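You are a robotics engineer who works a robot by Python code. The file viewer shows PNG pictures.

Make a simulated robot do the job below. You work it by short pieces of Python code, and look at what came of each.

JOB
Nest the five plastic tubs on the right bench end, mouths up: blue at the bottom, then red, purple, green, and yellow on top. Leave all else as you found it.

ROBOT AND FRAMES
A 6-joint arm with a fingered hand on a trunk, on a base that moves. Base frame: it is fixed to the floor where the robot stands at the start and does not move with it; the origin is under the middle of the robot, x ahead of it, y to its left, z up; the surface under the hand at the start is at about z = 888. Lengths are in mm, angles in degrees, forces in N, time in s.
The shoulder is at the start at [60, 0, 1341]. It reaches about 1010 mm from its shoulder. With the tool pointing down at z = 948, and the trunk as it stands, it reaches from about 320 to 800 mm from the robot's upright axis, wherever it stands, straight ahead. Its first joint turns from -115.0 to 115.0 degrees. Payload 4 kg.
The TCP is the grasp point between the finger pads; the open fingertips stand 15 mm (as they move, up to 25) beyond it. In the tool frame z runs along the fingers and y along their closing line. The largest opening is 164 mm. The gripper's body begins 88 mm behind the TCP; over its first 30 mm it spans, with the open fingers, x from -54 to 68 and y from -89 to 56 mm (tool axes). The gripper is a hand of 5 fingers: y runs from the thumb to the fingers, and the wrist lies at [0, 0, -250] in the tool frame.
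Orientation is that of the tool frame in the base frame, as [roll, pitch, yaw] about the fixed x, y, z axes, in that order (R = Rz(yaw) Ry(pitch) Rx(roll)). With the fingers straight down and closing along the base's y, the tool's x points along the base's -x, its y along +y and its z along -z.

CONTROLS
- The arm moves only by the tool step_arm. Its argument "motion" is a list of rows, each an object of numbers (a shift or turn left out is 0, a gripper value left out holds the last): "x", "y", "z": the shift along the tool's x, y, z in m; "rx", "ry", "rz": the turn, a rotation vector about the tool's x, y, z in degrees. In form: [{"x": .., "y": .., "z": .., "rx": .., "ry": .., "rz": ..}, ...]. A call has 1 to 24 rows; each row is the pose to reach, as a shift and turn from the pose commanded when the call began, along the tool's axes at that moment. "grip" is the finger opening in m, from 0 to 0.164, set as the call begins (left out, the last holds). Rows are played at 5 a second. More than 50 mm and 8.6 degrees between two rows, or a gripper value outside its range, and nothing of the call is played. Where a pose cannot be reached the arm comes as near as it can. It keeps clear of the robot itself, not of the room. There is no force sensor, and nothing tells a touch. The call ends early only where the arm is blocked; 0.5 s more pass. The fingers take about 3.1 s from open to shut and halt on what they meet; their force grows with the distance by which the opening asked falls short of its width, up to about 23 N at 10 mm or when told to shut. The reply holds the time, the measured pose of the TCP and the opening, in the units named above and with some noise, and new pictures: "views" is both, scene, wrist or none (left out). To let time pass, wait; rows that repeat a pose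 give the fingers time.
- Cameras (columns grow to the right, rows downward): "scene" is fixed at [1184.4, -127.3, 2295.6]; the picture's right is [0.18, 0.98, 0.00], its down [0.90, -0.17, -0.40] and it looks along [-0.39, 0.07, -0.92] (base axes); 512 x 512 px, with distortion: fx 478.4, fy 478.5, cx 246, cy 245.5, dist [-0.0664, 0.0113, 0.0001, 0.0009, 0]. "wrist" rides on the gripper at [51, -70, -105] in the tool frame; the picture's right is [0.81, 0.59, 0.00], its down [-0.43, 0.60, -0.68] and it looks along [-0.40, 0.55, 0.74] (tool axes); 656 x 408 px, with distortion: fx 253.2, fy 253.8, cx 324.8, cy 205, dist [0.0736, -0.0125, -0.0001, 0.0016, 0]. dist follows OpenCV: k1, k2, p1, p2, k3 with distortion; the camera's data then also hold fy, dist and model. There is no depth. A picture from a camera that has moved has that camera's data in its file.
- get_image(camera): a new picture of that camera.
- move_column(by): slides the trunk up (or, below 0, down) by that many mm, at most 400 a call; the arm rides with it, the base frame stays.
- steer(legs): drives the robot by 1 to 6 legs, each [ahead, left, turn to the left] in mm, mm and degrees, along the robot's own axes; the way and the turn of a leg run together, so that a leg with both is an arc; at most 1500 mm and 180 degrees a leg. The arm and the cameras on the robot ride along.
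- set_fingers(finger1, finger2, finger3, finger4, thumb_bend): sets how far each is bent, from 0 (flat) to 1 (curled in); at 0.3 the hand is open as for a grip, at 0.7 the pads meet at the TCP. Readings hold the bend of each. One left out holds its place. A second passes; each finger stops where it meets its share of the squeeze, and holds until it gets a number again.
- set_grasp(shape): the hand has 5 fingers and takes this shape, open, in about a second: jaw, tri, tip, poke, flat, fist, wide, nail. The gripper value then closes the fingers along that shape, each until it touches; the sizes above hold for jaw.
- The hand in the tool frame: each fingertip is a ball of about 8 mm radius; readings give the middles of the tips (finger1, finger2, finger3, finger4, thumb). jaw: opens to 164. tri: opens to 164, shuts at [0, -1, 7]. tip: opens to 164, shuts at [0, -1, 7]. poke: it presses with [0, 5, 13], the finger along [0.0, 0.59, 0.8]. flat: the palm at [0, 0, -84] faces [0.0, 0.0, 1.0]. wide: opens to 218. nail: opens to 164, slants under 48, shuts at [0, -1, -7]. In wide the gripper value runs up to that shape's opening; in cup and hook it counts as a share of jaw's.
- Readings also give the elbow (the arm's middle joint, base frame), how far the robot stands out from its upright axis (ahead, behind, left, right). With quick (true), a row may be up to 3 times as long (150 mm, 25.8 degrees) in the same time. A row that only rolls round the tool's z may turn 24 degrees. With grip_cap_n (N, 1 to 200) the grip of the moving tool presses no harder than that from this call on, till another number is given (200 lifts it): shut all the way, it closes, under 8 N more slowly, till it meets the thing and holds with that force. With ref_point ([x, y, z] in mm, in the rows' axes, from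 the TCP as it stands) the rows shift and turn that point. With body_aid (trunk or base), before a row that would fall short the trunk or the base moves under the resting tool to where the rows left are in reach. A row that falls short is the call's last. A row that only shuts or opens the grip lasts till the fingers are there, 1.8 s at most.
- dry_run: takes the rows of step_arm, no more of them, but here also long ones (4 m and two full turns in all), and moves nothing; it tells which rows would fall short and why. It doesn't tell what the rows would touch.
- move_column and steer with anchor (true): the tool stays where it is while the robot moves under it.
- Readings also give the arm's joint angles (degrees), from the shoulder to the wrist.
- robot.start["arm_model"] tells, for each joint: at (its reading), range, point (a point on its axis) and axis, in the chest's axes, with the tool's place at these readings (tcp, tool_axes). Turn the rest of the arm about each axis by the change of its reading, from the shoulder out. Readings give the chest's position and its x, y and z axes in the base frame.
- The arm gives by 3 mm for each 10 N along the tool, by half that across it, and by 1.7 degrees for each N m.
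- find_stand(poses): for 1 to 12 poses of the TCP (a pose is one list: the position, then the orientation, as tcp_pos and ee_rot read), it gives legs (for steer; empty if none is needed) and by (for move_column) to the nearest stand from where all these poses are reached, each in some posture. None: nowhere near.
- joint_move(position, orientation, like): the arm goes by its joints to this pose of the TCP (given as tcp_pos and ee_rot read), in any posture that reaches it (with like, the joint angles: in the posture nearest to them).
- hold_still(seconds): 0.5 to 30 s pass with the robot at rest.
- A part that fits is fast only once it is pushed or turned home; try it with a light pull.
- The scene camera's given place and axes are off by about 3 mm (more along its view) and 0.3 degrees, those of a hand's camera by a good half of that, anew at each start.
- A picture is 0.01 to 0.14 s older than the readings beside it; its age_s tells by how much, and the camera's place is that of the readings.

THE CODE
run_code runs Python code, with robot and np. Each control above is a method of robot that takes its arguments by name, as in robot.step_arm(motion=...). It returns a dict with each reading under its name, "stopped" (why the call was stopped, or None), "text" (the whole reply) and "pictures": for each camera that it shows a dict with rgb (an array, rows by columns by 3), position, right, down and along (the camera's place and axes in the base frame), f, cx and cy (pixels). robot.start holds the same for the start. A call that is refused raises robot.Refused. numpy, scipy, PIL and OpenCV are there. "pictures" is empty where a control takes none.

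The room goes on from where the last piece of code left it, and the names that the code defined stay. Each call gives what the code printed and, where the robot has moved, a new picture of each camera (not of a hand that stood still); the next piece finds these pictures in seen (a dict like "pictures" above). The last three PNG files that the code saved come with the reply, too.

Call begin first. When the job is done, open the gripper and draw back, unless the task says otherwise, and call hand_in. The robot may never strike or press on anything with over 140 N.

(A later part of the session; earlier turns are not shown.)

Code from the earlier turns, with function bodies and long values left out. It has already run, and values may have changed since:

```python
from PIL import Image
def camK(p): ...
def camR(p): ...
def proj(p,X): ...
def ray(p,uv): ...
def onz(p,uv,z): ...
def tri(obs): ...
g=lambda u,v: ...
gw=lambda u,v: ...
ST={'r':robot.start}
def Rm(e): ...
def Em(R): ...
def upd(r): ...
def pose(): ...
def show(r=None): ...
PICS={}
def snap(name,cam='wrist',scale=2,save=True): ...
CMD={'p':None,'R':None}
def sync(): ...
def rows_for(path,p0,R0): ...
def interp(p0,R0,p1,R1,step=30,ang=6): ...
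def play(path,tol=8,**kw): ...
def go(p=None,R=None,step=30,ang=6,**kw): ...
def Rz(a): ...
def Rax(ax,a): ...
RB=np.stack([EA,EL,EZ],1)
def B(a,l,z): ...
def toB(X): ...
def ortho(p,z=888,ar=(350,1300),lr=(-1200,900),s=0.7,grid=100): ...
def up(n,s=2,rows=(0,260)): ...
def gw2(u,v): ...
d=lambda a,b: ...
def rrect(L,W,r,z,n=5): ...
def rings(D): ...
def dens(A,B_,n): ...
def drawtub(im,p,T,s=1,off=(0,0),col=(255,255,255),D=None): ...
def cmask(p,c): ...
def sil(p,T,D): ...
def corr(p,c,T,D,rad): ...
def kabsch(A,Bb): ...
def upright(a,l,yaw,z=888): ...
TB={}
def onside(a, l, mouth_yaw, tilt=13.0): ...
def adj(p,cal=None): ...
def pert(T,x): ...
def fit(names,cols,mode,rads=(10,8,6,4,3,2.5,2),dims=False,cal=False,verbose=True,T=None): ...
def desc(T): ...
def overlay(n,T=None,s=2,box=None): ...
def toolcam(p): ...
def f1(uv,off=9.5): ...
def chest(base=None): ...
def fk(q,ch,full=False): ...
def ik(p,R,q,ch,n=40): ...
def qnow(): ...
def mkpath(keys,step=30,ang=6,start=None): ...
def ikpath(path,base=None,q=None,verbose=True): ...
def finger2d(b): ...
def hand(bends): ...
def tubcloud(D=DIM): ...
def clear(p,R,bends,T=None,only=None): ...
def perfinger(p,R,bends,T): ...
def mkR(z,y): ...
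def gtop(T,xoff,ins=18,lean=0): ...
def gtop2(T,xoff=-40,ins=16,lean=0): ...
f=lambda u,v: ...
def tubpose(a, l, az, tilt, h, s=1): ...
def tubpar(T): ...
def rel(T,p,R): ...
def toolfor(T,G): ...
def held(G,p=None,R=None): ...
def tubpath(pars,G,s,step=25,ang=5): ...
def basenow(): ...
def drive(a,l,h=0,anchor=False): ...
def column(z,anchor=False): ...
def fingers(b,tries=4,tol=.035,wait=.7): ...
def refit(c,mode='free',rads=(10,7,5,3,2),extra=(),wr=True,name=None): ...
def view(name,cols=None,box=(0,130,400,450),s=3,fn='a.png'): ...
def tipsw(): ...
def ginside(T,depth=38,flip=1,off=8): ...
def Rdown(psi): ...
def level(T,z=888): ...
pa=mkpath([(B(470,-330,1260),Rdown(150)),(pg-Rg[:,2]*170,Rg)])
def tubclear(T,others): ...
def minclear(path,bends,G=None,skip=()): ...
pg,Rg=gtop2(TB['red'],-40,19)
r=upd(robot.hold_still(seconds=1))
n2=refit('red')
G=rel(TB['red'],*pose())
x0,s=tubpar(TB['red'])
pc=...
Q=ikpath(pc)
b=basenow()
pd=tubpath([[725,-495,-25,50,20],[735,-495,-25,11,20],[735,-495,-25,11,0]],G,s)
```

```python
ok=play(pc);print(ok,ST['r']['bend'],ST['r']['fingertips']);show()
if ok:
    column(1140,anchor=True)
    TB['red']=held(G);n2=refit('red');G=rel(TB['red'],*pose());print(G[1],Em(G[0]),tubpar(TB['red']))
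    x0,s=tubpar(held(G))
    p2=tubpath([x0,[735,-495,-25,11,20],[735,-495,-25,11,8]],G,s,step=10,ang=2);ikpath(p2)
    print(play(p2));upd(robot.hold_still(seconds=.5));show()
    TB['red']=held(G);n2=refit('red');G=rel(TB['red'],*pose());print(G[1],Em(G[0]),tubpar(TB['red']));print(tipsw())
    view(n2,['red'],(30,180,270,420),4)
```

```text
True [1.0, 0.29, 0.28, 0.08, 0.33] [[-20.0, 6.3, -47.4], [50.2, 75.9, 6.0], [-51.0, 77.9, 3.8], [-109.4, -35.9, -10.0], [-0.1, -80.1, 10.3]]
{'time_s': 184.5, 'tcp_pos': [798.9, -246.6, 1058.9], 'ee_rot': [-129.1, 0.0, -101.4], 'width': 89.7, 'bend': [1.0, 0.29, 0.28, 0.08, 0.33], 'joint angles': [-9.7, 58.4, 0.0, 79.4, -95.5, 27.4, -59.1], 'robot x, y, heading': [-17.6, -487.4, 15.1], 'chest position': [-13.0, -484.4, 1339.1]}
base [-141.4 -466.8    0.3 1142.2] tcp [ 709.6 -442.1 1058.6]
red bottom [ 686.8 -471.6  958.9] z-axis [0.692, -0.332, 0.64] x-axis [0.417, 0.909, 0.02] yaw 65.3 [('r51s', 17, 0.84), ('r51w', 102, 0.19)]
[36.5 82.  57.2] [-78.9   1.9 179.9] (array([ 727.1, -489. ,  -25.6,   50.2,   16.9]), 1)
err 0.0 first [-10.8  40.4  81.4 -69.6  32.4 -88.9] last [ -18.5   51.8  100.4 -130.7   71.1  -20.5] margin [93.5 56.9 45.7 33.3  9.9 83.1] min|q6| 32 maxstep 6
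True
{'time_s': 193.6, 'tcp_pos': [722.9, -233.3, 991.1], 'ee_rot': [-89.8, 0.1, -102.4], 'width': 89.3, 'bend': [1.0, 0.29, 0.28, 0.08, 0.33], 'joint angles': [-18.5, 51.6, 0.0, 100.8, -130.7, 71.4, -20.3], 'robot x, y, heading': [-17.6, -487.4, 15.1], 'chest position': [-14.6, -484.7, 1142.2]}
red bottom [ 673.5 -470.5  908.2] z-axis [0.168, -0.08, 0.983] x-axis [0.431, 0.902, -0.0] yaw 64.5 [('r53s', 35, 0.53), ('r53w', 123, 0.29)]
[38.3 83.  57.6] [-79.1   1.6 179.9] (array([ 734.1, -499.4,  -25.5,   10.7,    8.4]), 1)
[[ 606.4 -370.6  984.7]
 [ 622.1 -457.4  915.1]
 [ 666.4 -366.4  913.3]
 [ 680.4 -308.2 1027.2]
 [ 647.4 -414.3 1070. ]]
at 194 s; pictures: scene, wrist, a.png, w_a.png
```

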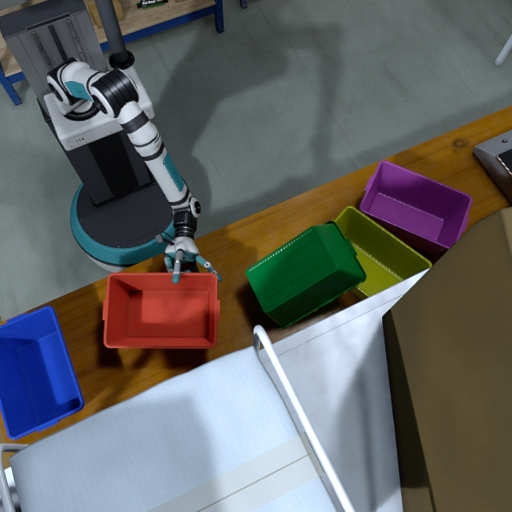

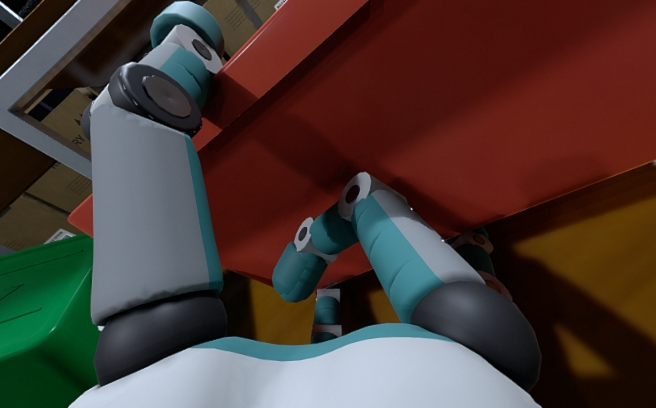

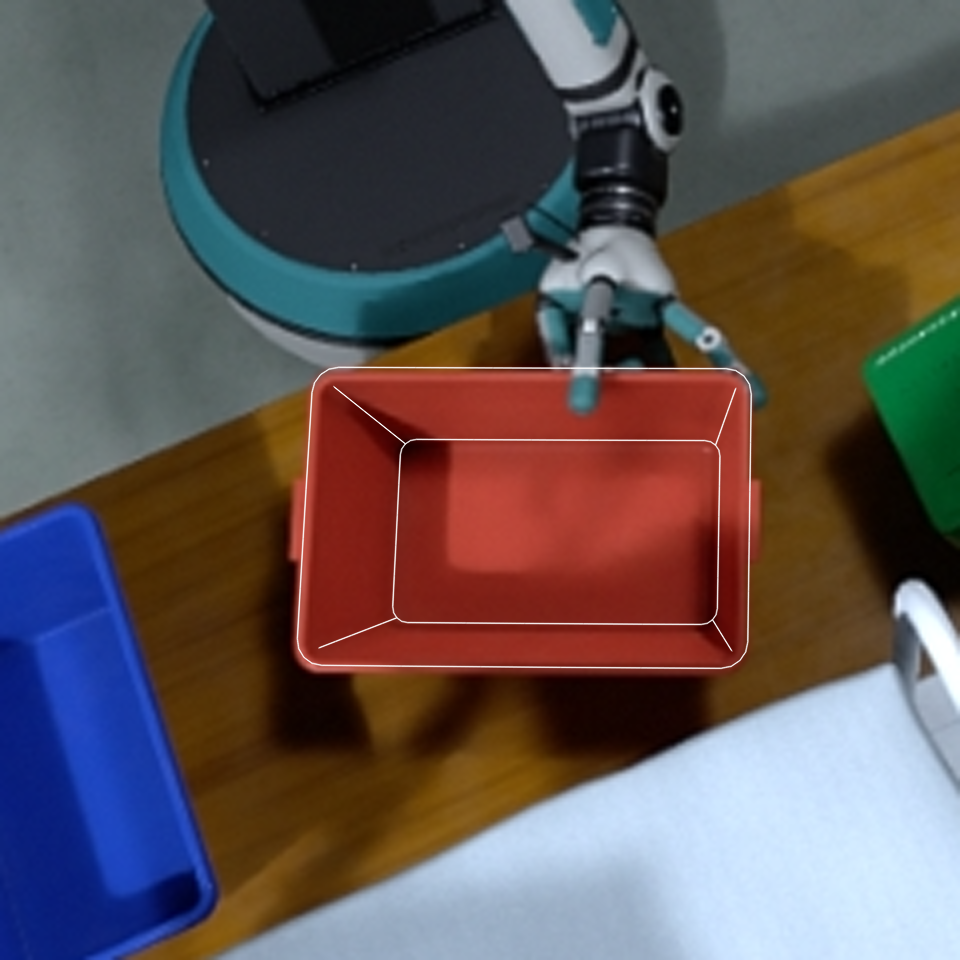

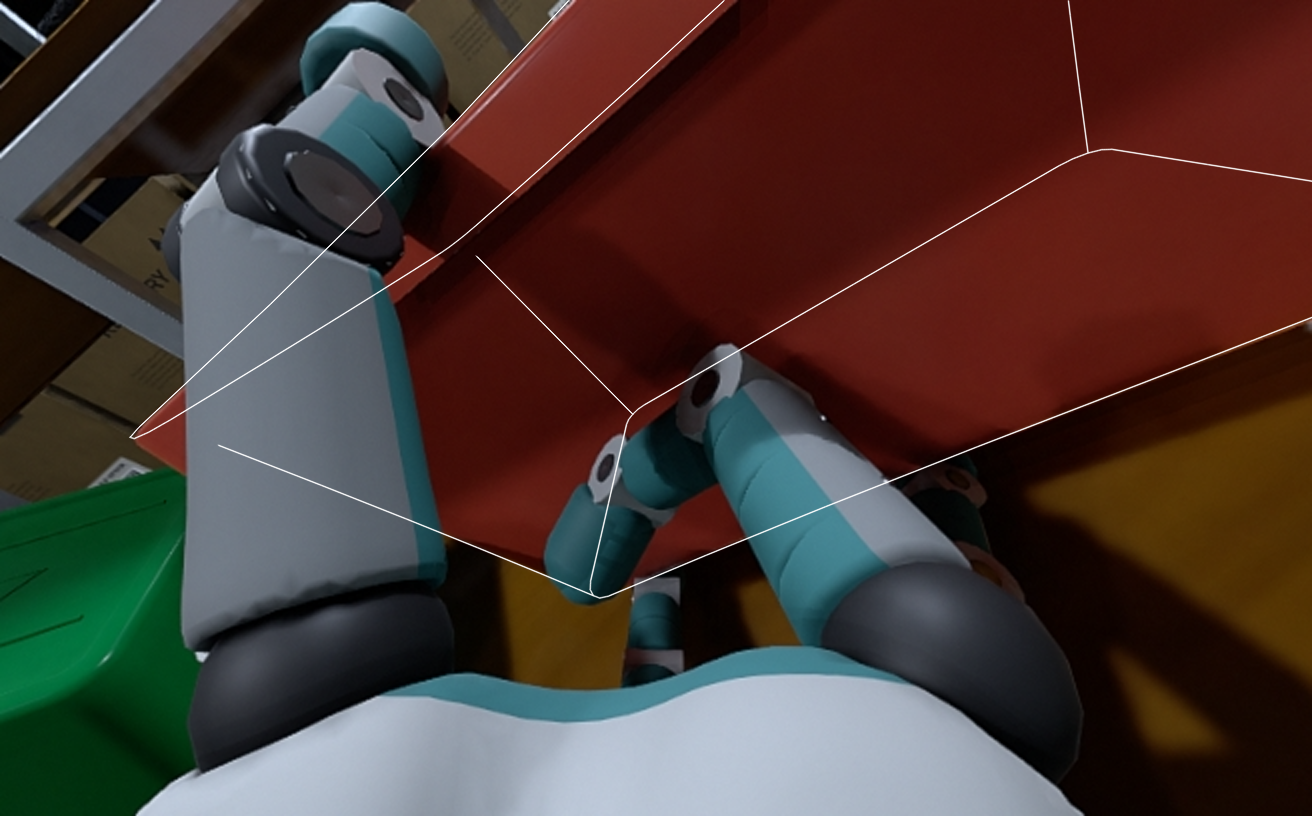

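```python
def setoff(h):
    print(go(CMD['p']+[0,0,-h],step=3))
    fingers([None,None,None,None,.1])
    dz=min(0,888+8+5-tipsw()[1:3,2].min());print(dz)
    if dz<-1: print(go(CMD['p']+[0,0,dz],step=3))
    for b in (.88,.78,.68): upd(robot.set_fingers(finger1=b))
    upd(robot.hold_still(seconds=.5));snap('c2',save=False)
    print(go(CMD['p']-CMD['R'][:,2]*35,step=6));snap('c3',save=False)
setoff(8)
TB['red']=upright(705,-488,60);n2=refit('red','up',rads=(20,14,10,7,5,3,2));view(n2,['red'],(30,180,270,420),4);show()
```

```text
True
[1.0, 0.29, 0.28, 0.08, 0.18] [[-20.0, 6.3, -47.4], [50.1, 78.5, 5.0], [-51.4, 78.2, 5.2], [-109.4, -35.9, -10.0], [-0.9, -111.1, -4.9]]
-1.646621716954428
True
True
red bottom [ 710.2 -495.3  887.4] z-axis [-0.001, 0.0, 1.0] x-axis [0.568, 0.823, 0.0] yaw 55.4 [('r55s', 32, 0.62), ('r55w', 124, 0.51)]
{'time_s': 202.4, 'tcp_pos': [688.2, -225.3, 980.6], 'ee_rot': [-89.6, 0.0, -102.3], 'width': 97.1, 'bend': [0.68, 0.29, 0.28, 0.08, 0.28], 'joint angles': [-21.4, 51.3, 0.0, 104.7, -128.8, 74.9, -18.4], 'robot x, y, heading': [-17.6, -487.4, 15.1], 'chest position': [-14.4, -485.4, 1143.0]}
at 202 s; pictures: scene, wrist, a.png, w_a.png
```

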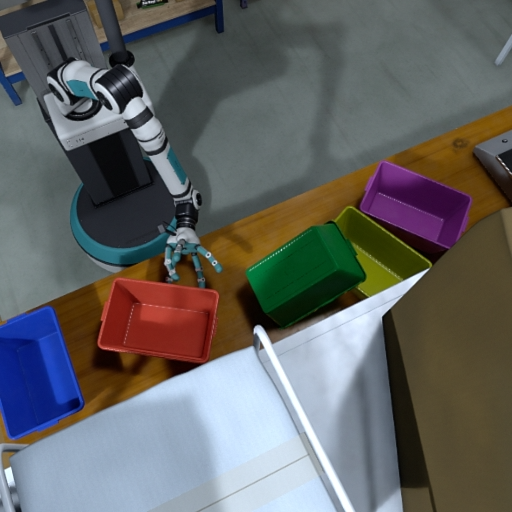

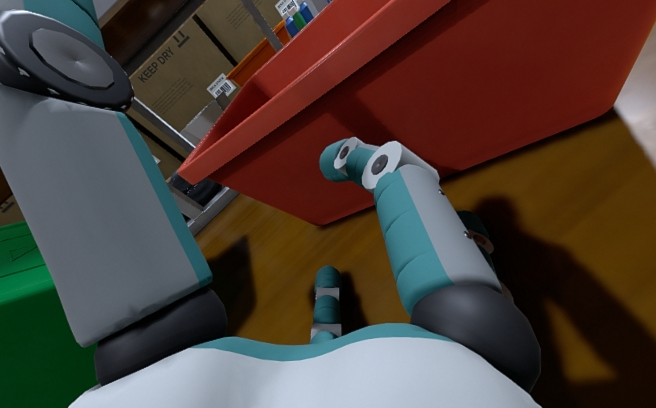

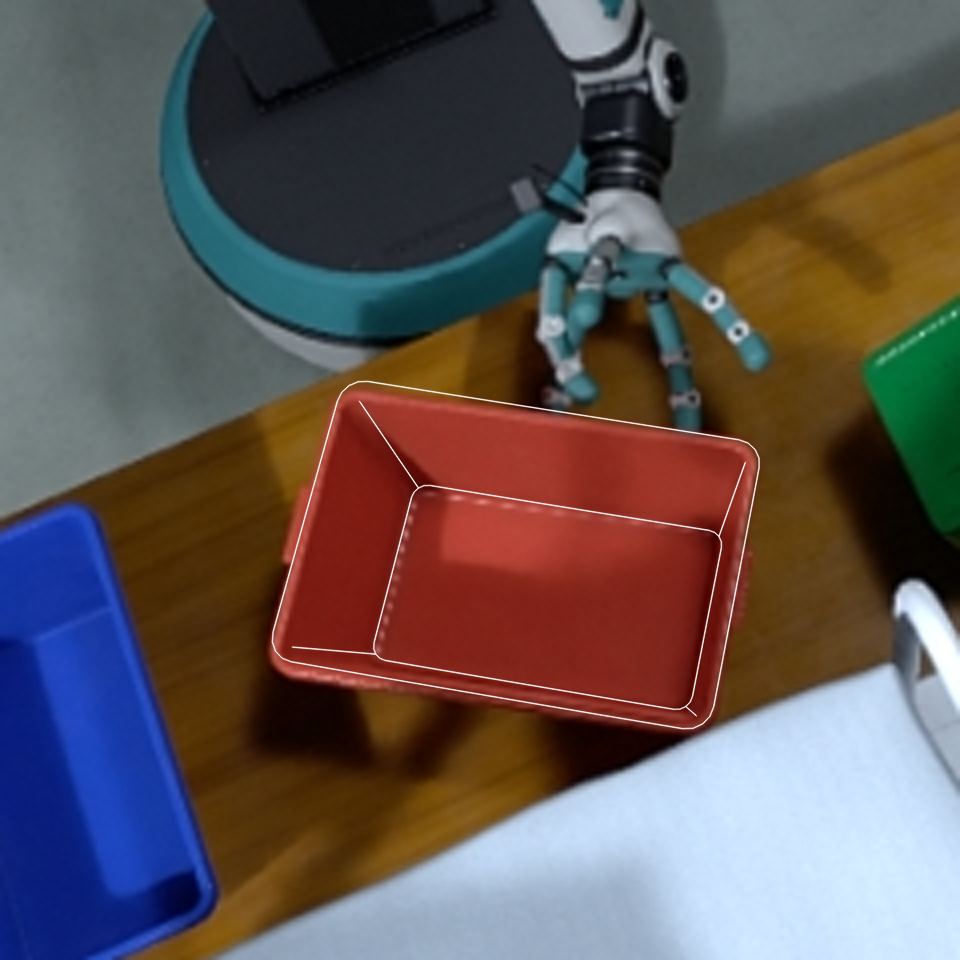

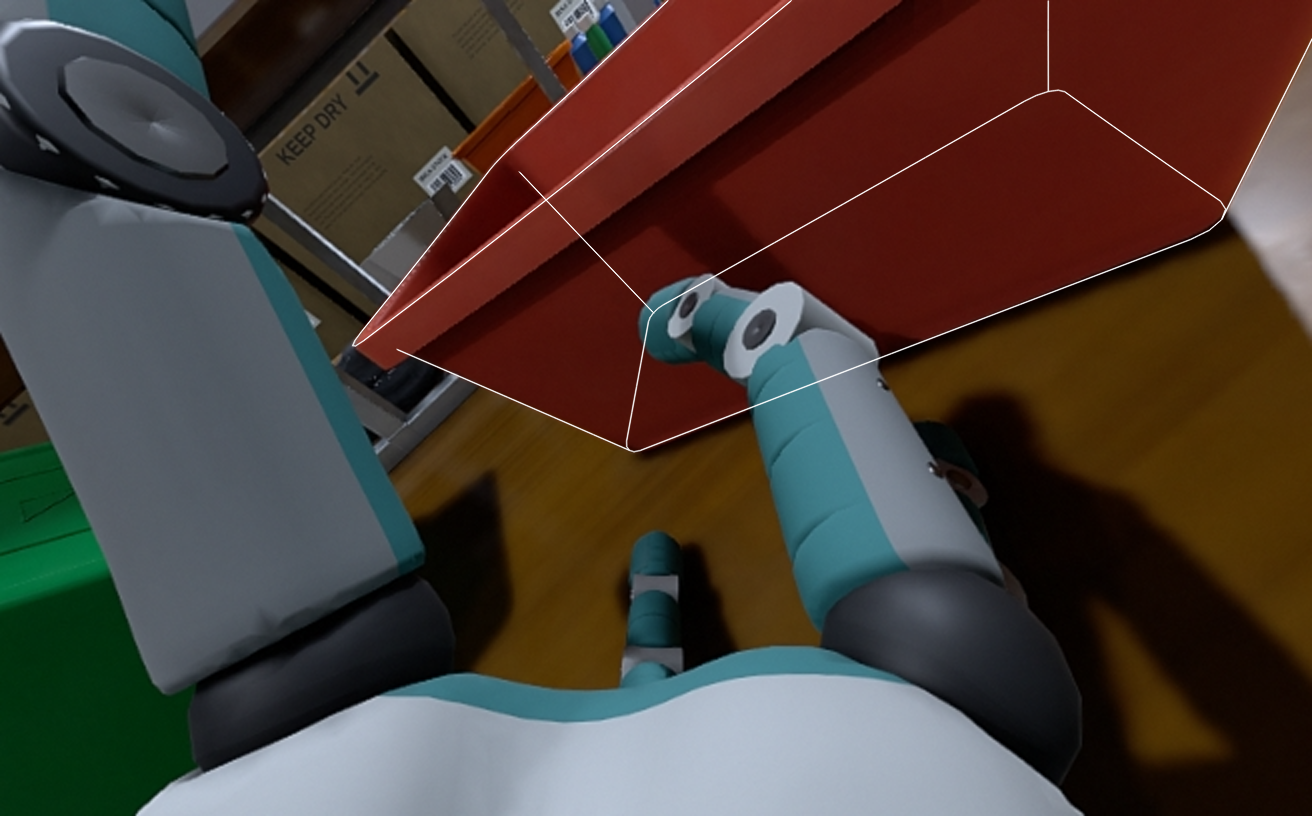

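```python
TB['red']=level(TB['red'])
print(go(CMD['p']-CMD['R'][:,2]*10+[0,0,60],step=15))
print(go(CMD['p']+[0,0,140],step=25))
column(1341)
path=mkpath([(B(500,-380,1250),Rdown(150))],30,6);ikpath(path);print(play(path))
upd(robot.set_grasp(shape='jaw'));fingers([.5,.5,.5,.5,.5])
drive(70,-600,0)
def flipfor(T,psi):
    y=RB.T@T[0][:,1];return 1 if y@(Rz(psi)@[1,0,0])>0 else -1
fl=flipfor(TB['red'],150);pg,Rg=ginside(TB['red'],depth=45,flip=fl)
path=mkpath([(pg+[0,0,200],Rg)]);ikpath(path);print(play(path));upd(robot.hold_still(seconds=.5))
n2=refit('red','up',rads=(8,5,3,2));view(n2,['red','blue'],(0,200,260,450),4);show()
```

```text
True
True
base [-141.4 -466.8    0.3 1336.2] tcp [ 600.  -387.6 1377.7]
err 0.0 first [ -22.5   22.7  111.1 -116.1   58.   -40.4] last [  -7.9   28.2   85.9    0.1   66.  -141.8] margin [89.5 33.8 35.7 47.9 15.  30.2] min|q6| 39 maxstep 11
True
[0.5, 0.5, 0.5, 0.5, 0.5] [[46.9, -14.9, 7.5], [28.2, 40.1, 6.5], [-29.4, 39.7, 6.7], [-46.6, -14.9, 6.6], [-0.1, -49.2, 6.4]]
base [  72.2 -601.6    0.3 1336. ] tcp [ 715.3 -518.4 1249. ]
err 0.0 first [  -8.8   29.    87.9    0.2   63.1 -139.5] last [ -10.8   31.2   91.     0.1   57.7 -134.5] margin [101.2  47.   56.  163.8  17.9  32.5] min|q6| 58 maxstep 3
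True
red bottom [ 711.  -497.1  888.4] z-axis [0.003, 0.001, 1.0] x-axis [0.553, 0.834, -0.003] yaw 56.5 [('r57s', 35, 0.25), ('r57w', 78, 0.13)]
{'time_s': 220.8, 'tcp_pos': [804.9, -292.2, 1187.8], 'ee_rot': [-180.0, -0.1, -109.7], 'width': 42.2, 'bend': [0.5, 0.5, 0.5, 0.5, 0.5], 'joint angles': [-11.0, 30.8, 0.0, 91.1, 0.0, 58.0, -134.3], 'robot x, y, heading': [223.3, -563.3, 15.1], 'chest position': [226.9, -562.2, 1335.3]}
at 221 s; pictures: scene, wrist, a.png, w_a.png
```

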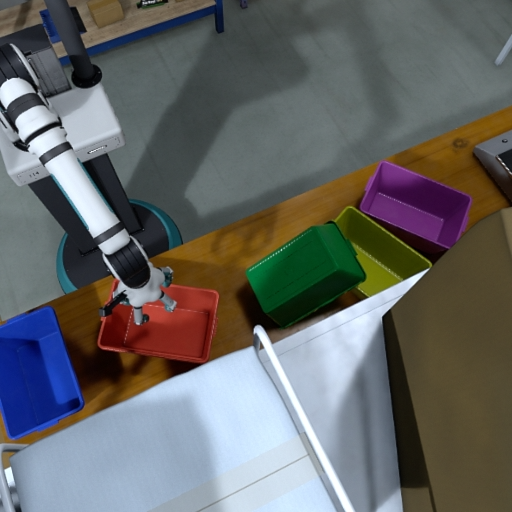

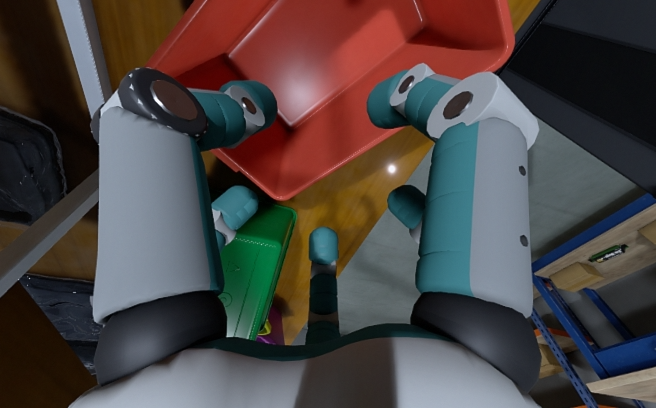

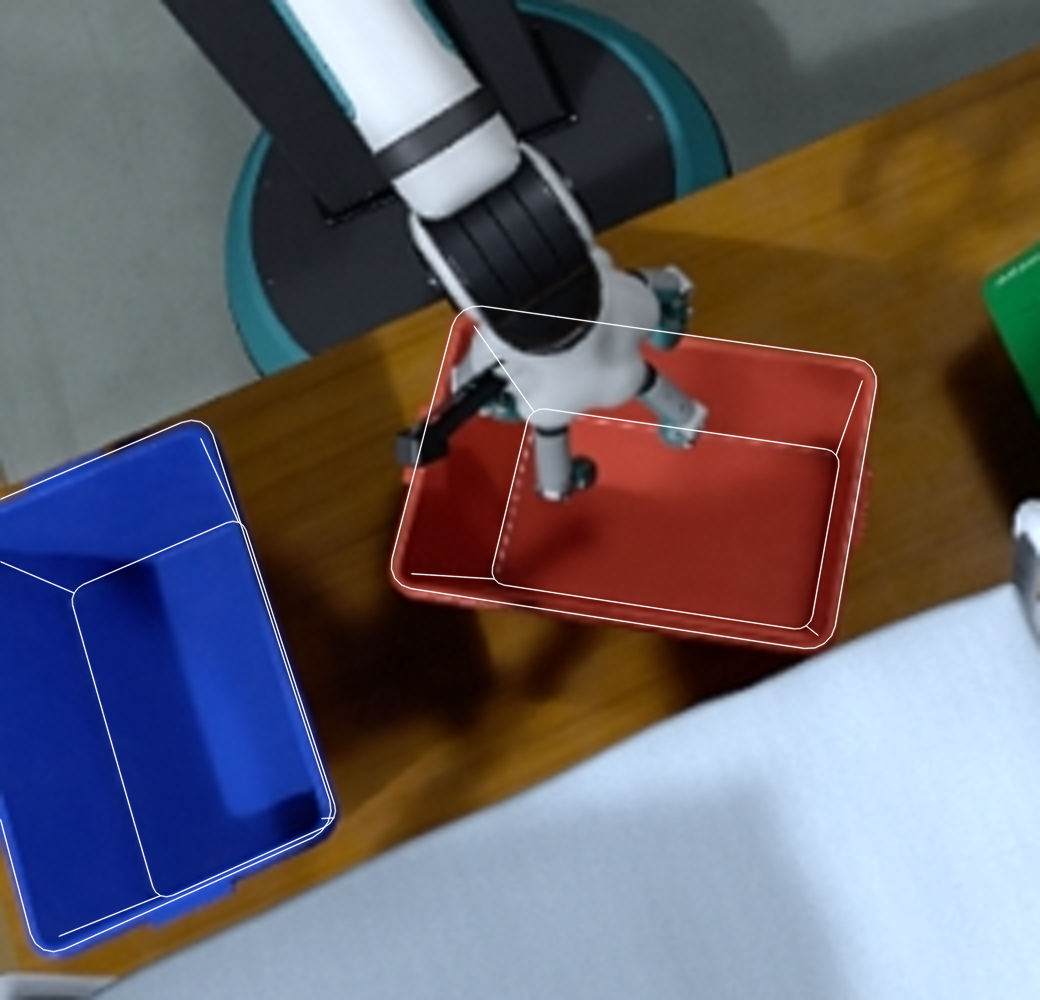

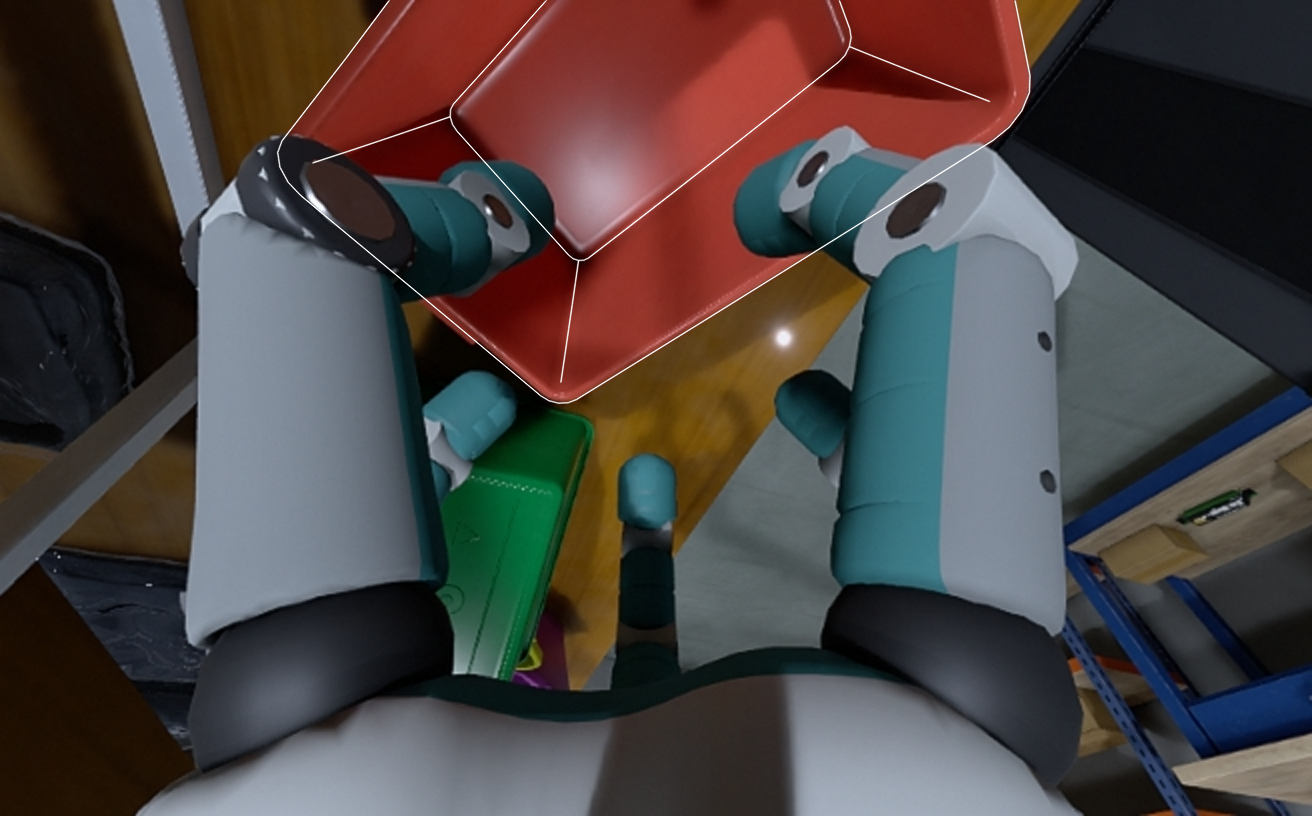

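```python
def grabin(c,fl,depth=48):
    TB[c]=level(TB[c]);pg,Rg=ginside(TB[c],depth=depth,flip=fl)
    if not(go(pg+[0,0,55],Rg) and go(pg,Rg,step=12)): return None
    for b in (.36,.28,.21):
        r=upd(robot.set_fingers(finger2=b,finger3=b,thumb_bend=b))
    r=upd(robot.hold_still(seconds=.5));print(r['bend'],r['fingertips'])
    G=rel(TB[c],CMD['p'],CMD['R']);snap('i0',save=False)
    go(CMD['p']+[0,0,20],step=4);r=upd(robot.hold_still(seconds=1));print(r['bend'],r['fingertips']);snap('i1',save=False)
    m0=cmask(PICS['i0'],c)>.5;m1=cmask(PICS['i1'],c)>.5;print('mask change',int((m0^m1)[250:].sum()),int(m0.sum()),int(m1.sum()))
    Image.fromarray(np.vstack([PICS['i0']['rgb'],PICS['i1']['rgb']])).save('i.png');TB[c]=held(G)
    return G
G=grabin('red',fl)
def nestpose(c,z,T0=None):
    T0=T0 or TB['blue'];R=T0[0].copy();t=T0[1].copy();t[2]=z
    Rt=toolfor((R,t),G)[1]
    if toB(Rt[:,1])[1]<0: R=R@Rz(180)
    return R,t
print(desc(TB['blue']))
k1=(CMD['p']+[0,0,150],CMD['R']);k2=toolfor(nestpose('red',1058),G)
path=mkpath([k1,k2],20,4);ikpath(path);minclear(path[::2],[.5,.31,.31,.5,.33],G,('red',))
```

```text
[0.5, 0.33, 0.33, 0.5, 0.32] [[46.9, -14.9, 7.5], [51.3, 65.8, 7.4], [-50.7, 66.1, 7.4], [-46.6, -14.9, 6.6], [0.0, -87.3, 7.1]]
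[0.5, 0.33, 0.33, 0.5, 0.32] [[46.9, -14.9, 7.5], [51.3, 66.5, 7.6], [-50.9, 67.0, 8.0], [-46.6, -14.9, 6.6], [0.0, -87.3, 7.1]]
mask change 1804 137041 135819
bottom [ 694.6 -859.   888. ] z-axis [0.0, 0.0, 1.0] x-axis [-1.0, 0.007, 0.0] yaw 179.6
err 0.0 first [ -10.6   46.8   91.8    0.1   41.3 -135.8] last [  24.3   38.8   83.7    0.1   57.5 -113.8] margin [ 87.7  50.   52.1 163.9  23.5  36.2] min|q6| 41 maxstep 2
hand {'green': (174.2, '3.2'), 'blue': (114.0, '3.2'), 'purple': (573.9, '3.2'), 'yellow': (374.9, '3.2'), 'bench': (118, '1.2'), 'rack': (191, 'T.1')}
tub {'green': 96.1, 'blue': 35.2, 'purple': 999, 'yellow': 999, 'rack': 94}
at 230 s; pictures: scene, wrist, i.png
```

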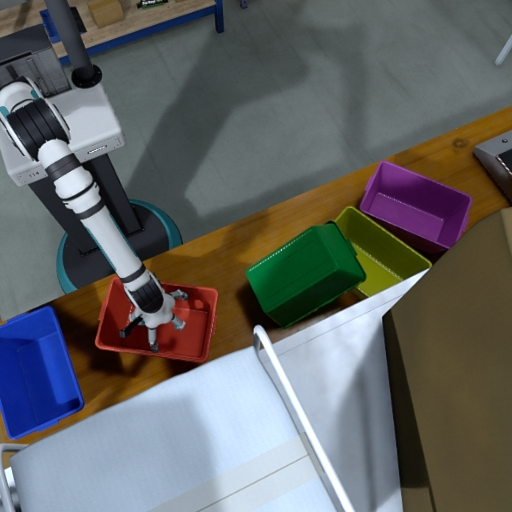

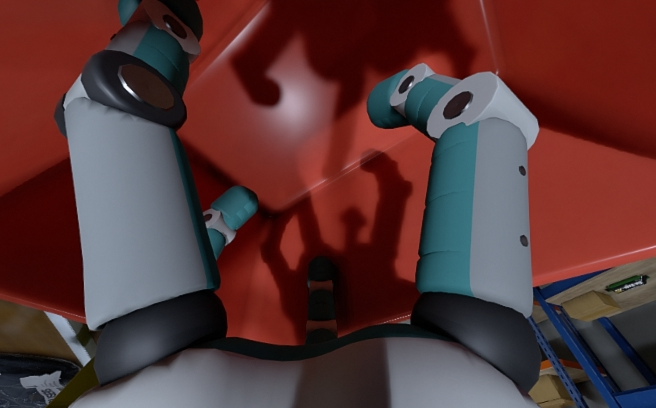

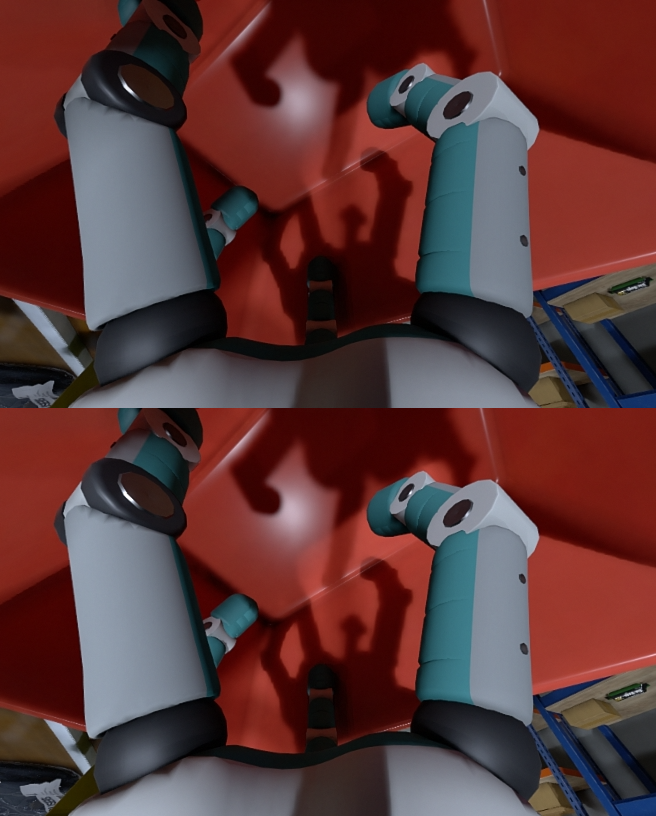

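```python
print(play(path));snap('i2',save=False);print(ST['r']['fingertips'])
print(go(*toolfor(nestpose('red',888+50),G),step=12));upd(robot.hold_still(seconds=.5));snap('i3',save=False)
TB['red']=held(G);snap('s',cam='scene',save=False)
Image.fromarray(overlay('s',{c:TB[c] for c in('red','blue')},5,(0,280,150,460))).save('a.png')
Image.fromarray(np.vstack([PICS[k]['rgb'] for k in('i1','i2','i3')])).save('i.png');show()
```

```text
True
[[46.9, -14.9, 7.5], [51.3, 66.5, 7.6], [-50.9, 67.0, 8.0], [-46.6, -14.9, 6.6], [0.3, -87.7, 7.2]]
True
{'time_s': 239.6, 'tcp_pos': [887.9, -645.1, 1031.9], 'ee_rot': [179.9, 0.0, -165.6], 'width': 71.0, 'bend': [0.5, 0.33, 0.33, 0.5, 0.32], 'joint angles': [24.1, 49.1, 0.0, 84.8, 0.2, 45.9, -113.7], 'robot x, y, heading': [223.3, -563.3, 15.1], 'chest position': [228.8, -562.8, 1335.8]}
at 240 s; pictures: scene, wrist, a.png, i.png
```

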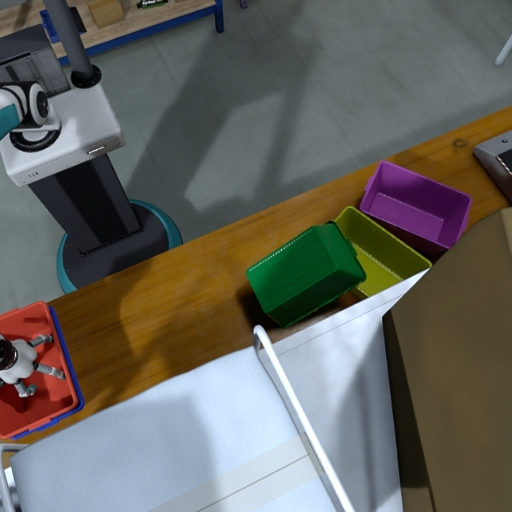

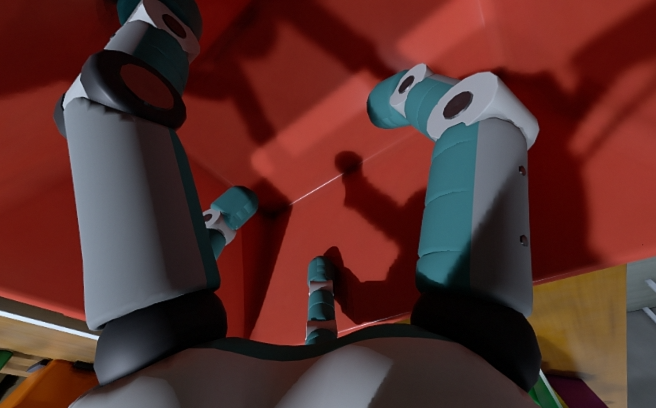

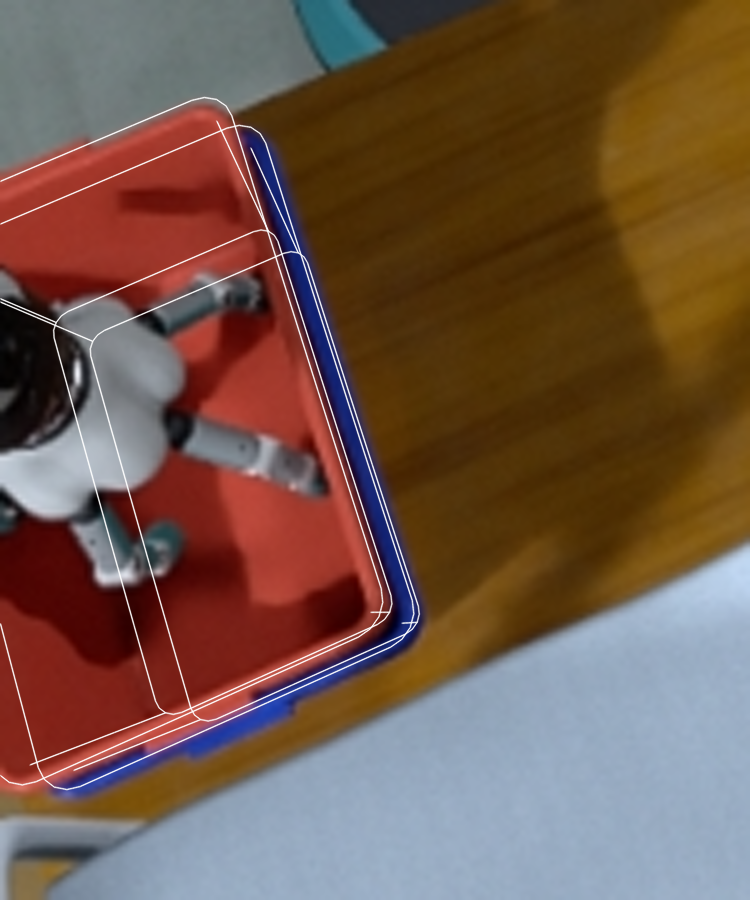

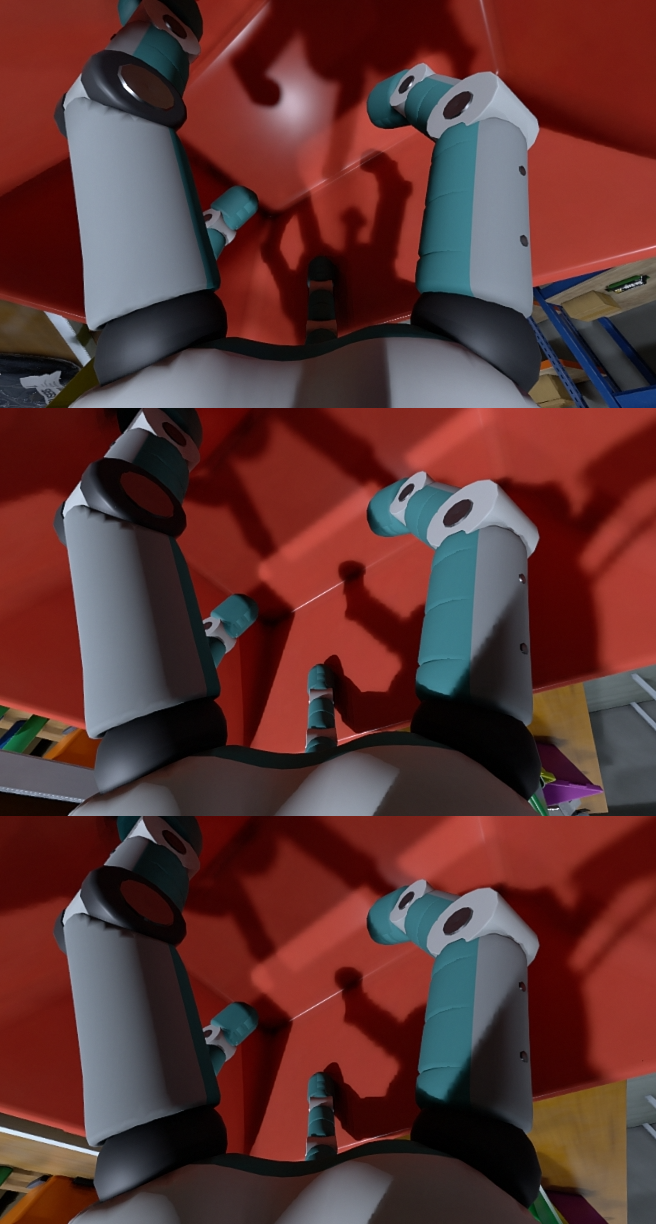

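```python
print(go(*toolfor(nestpose('red',888+22),G),step=4));upd(robot.hold_still(seconds=.5));snap('i4',save=False);print(pose()[0]-CMD['p'],ST['r']['fingertips'])
fingers([None,.5,.5,None,.5]);snap('i5',save=False)
print(go(CMD['p']+[0,0,60],step=15));print(go(CMD['p']+[0,0,130]));upd(robot.hold_still(seconds=.5))
TB['red']=nestpose('red',888+16)
n2=refit('red','level',rads=(8,5,3,2));view(n2,['red','blue'],(0,280,150,460),5)
Image.fromarray(np.vstack([PICS[k]['rgb'] for k in('i3','i4','i5')])).save('i.png');show()
```

```text
True
[-0.6  0.8  0.7] [[46.9, -14.9, 7.5], [51.3, 66.5, 7.6], [-50.9, 67.0, 8.0], [-46.6, -14.9, 6.6], [0.3, -87.7, 7.2]]
[0.5, 0.5, 0.5, 0.5, 0.51] [[46.9, -14.9, 7.5], [29.0, 40.1, 6.9], [-29.5, 39.5, 7.4], [-46.6, -14.9, 6.6], [0.3, -49.0, 7.3]]
True
True
red bottom [ 693.  -860.   900.6] z-axis [0.004, 0.0, 1.0] x-axis [1.0, -0.006, -0.004] yaw -0.4 [('r62s', 23, 0.77), ('r62w', 86, 0.24)]
{'time_s': 249.0, 'tcp_pos': [889.3, -642.1, 1195.2], 'ee_rot': [179.9, 0.0, -165.6], 'width': 42.4, 'bend': [0.5, 0.5, 0.5, 0.5, 0.51], 'joint angles': [24.0, 35.4, 0.0, 82.5, 0.1, 62.0, -113.4], 'robot x, y, heading': [223.3, -563.3, 15.1], 'chest position': [227.2, -562.7, 1335.6]}
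at 249 s; pictures: scene, wrist, a.png, w_a.png, i.png
```

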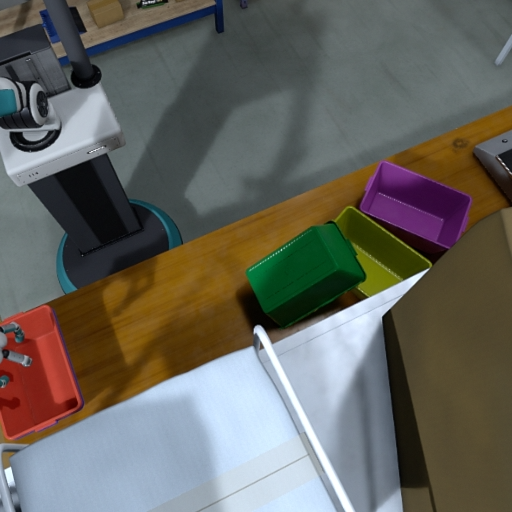

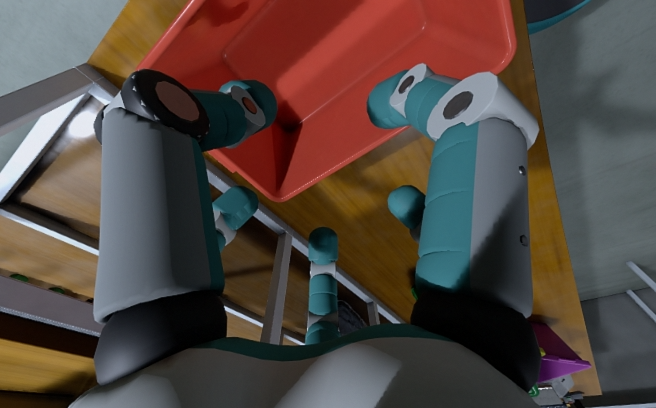

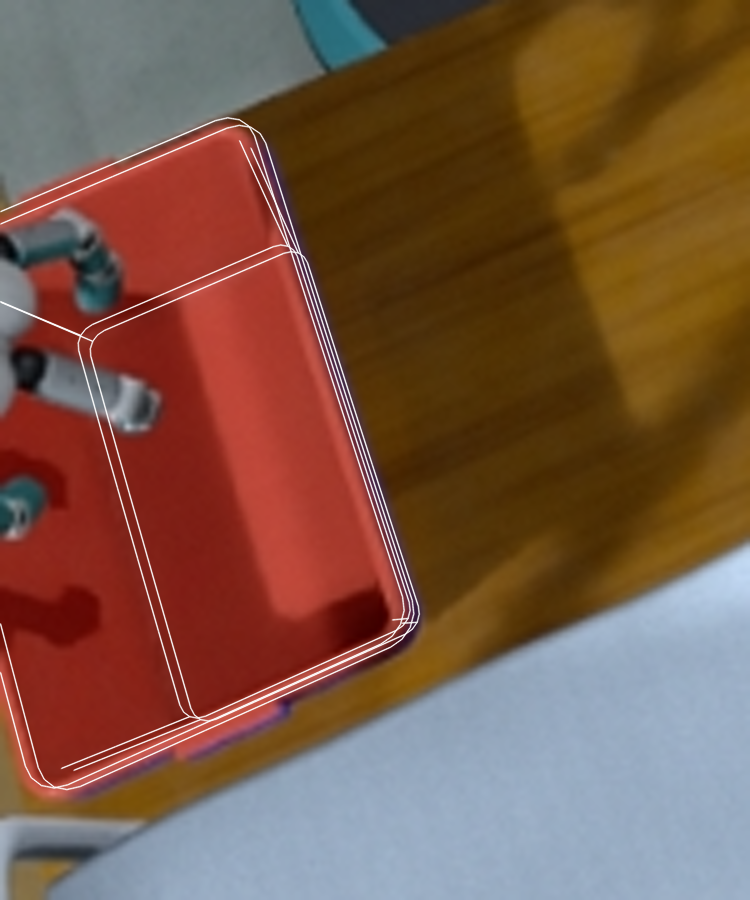

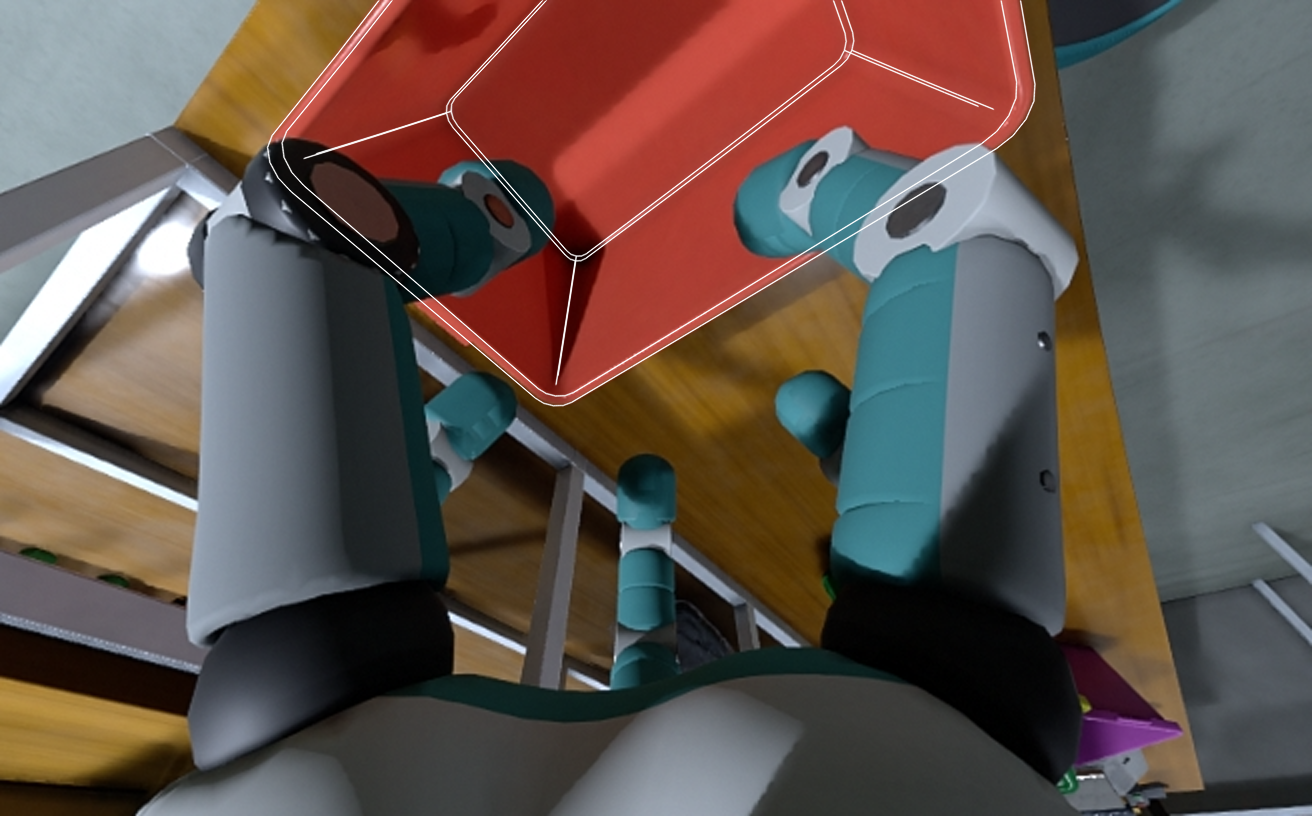

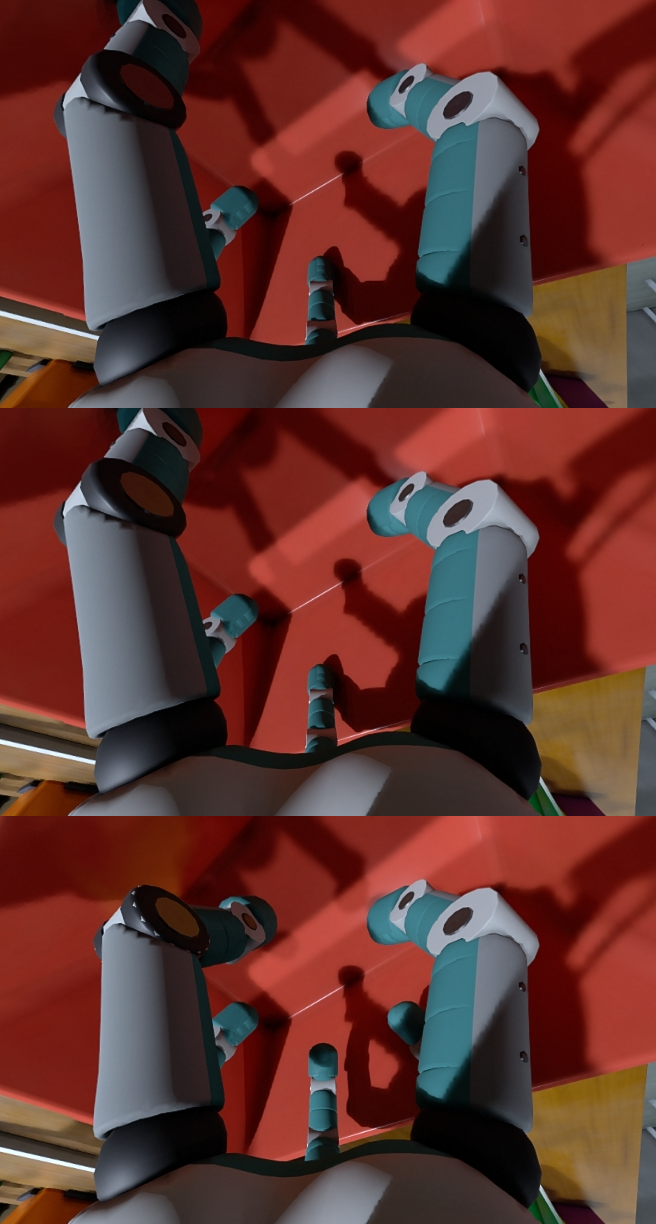

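```python
print(go(B(680,-620,1260),Rdown(110)))
drive(70,250,0)
fl=flipfor(TB['purple'],120);pg,Rg=ginside(TB['purple'],depth=48,flip=fl)
path=mkpath([(pg+[0,0,270],Rg),(pg+[0,0,200],Rg)]);ikpath(path);minclear(path,[.5]*5);print(play(path));upd(robot.hold_still(seconds=.5))
n2=refit('purple','up',rads=(8,5,3,2));view(n2,['purple','yellow','green'],(230,100,512,350),4);show()
```

```text
True
base [  64.6  256.8    1.1 1335.9] tcp [ 672.4  249.9 1262.3]
err 0.0 first [  -0.3   22.9   92.2    0.3   65.  -113.9] last [  -7.2   33.    88.7    0.3   58.6 -119.8] margin [104.8  40.9  54.8 163.7  14.2  52.2] min|q6| 59 maxstep 3
hand {'green': (242.4, 'T.2'), 'blue': (978.1, 'cam'), 'red': (974.7, 'cam'), 'purple': (151.8, '3.2'), 'yellow': (172.3, 'T.2'), 'bench': (278, 'T.2'), 'rack': (192, '4.0')}
True
purple bottom [714.9 336.5 888. ] z-axis [0.001, 0.001, 1.0] x-axis [0.791, 0.611, -0.001] yaw 37.7 [('r64s', 33, 0.58), ('r64w', 87, 0.16)]
{'time_s': 260.2, 'tcp_pos': [596.2, 514.4, 1180.2], 'ee_rot': [179.5, -0.3, -127.4], 'width': 42.4, 'bend': [0.5, 0.5, 0.5, 0.5, 0.51], 'joint angles': [-7.3, 32.6, 0.0, 89.4, 0.4, 58.3, -119.7], 'robot x, y, heading': [-3.1, 264.8, 15.9], 'chest position': [0.7, 267.3, 1336.5]}
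at 260 s; pictures: scene, wrist, a.png, w_a.png
```

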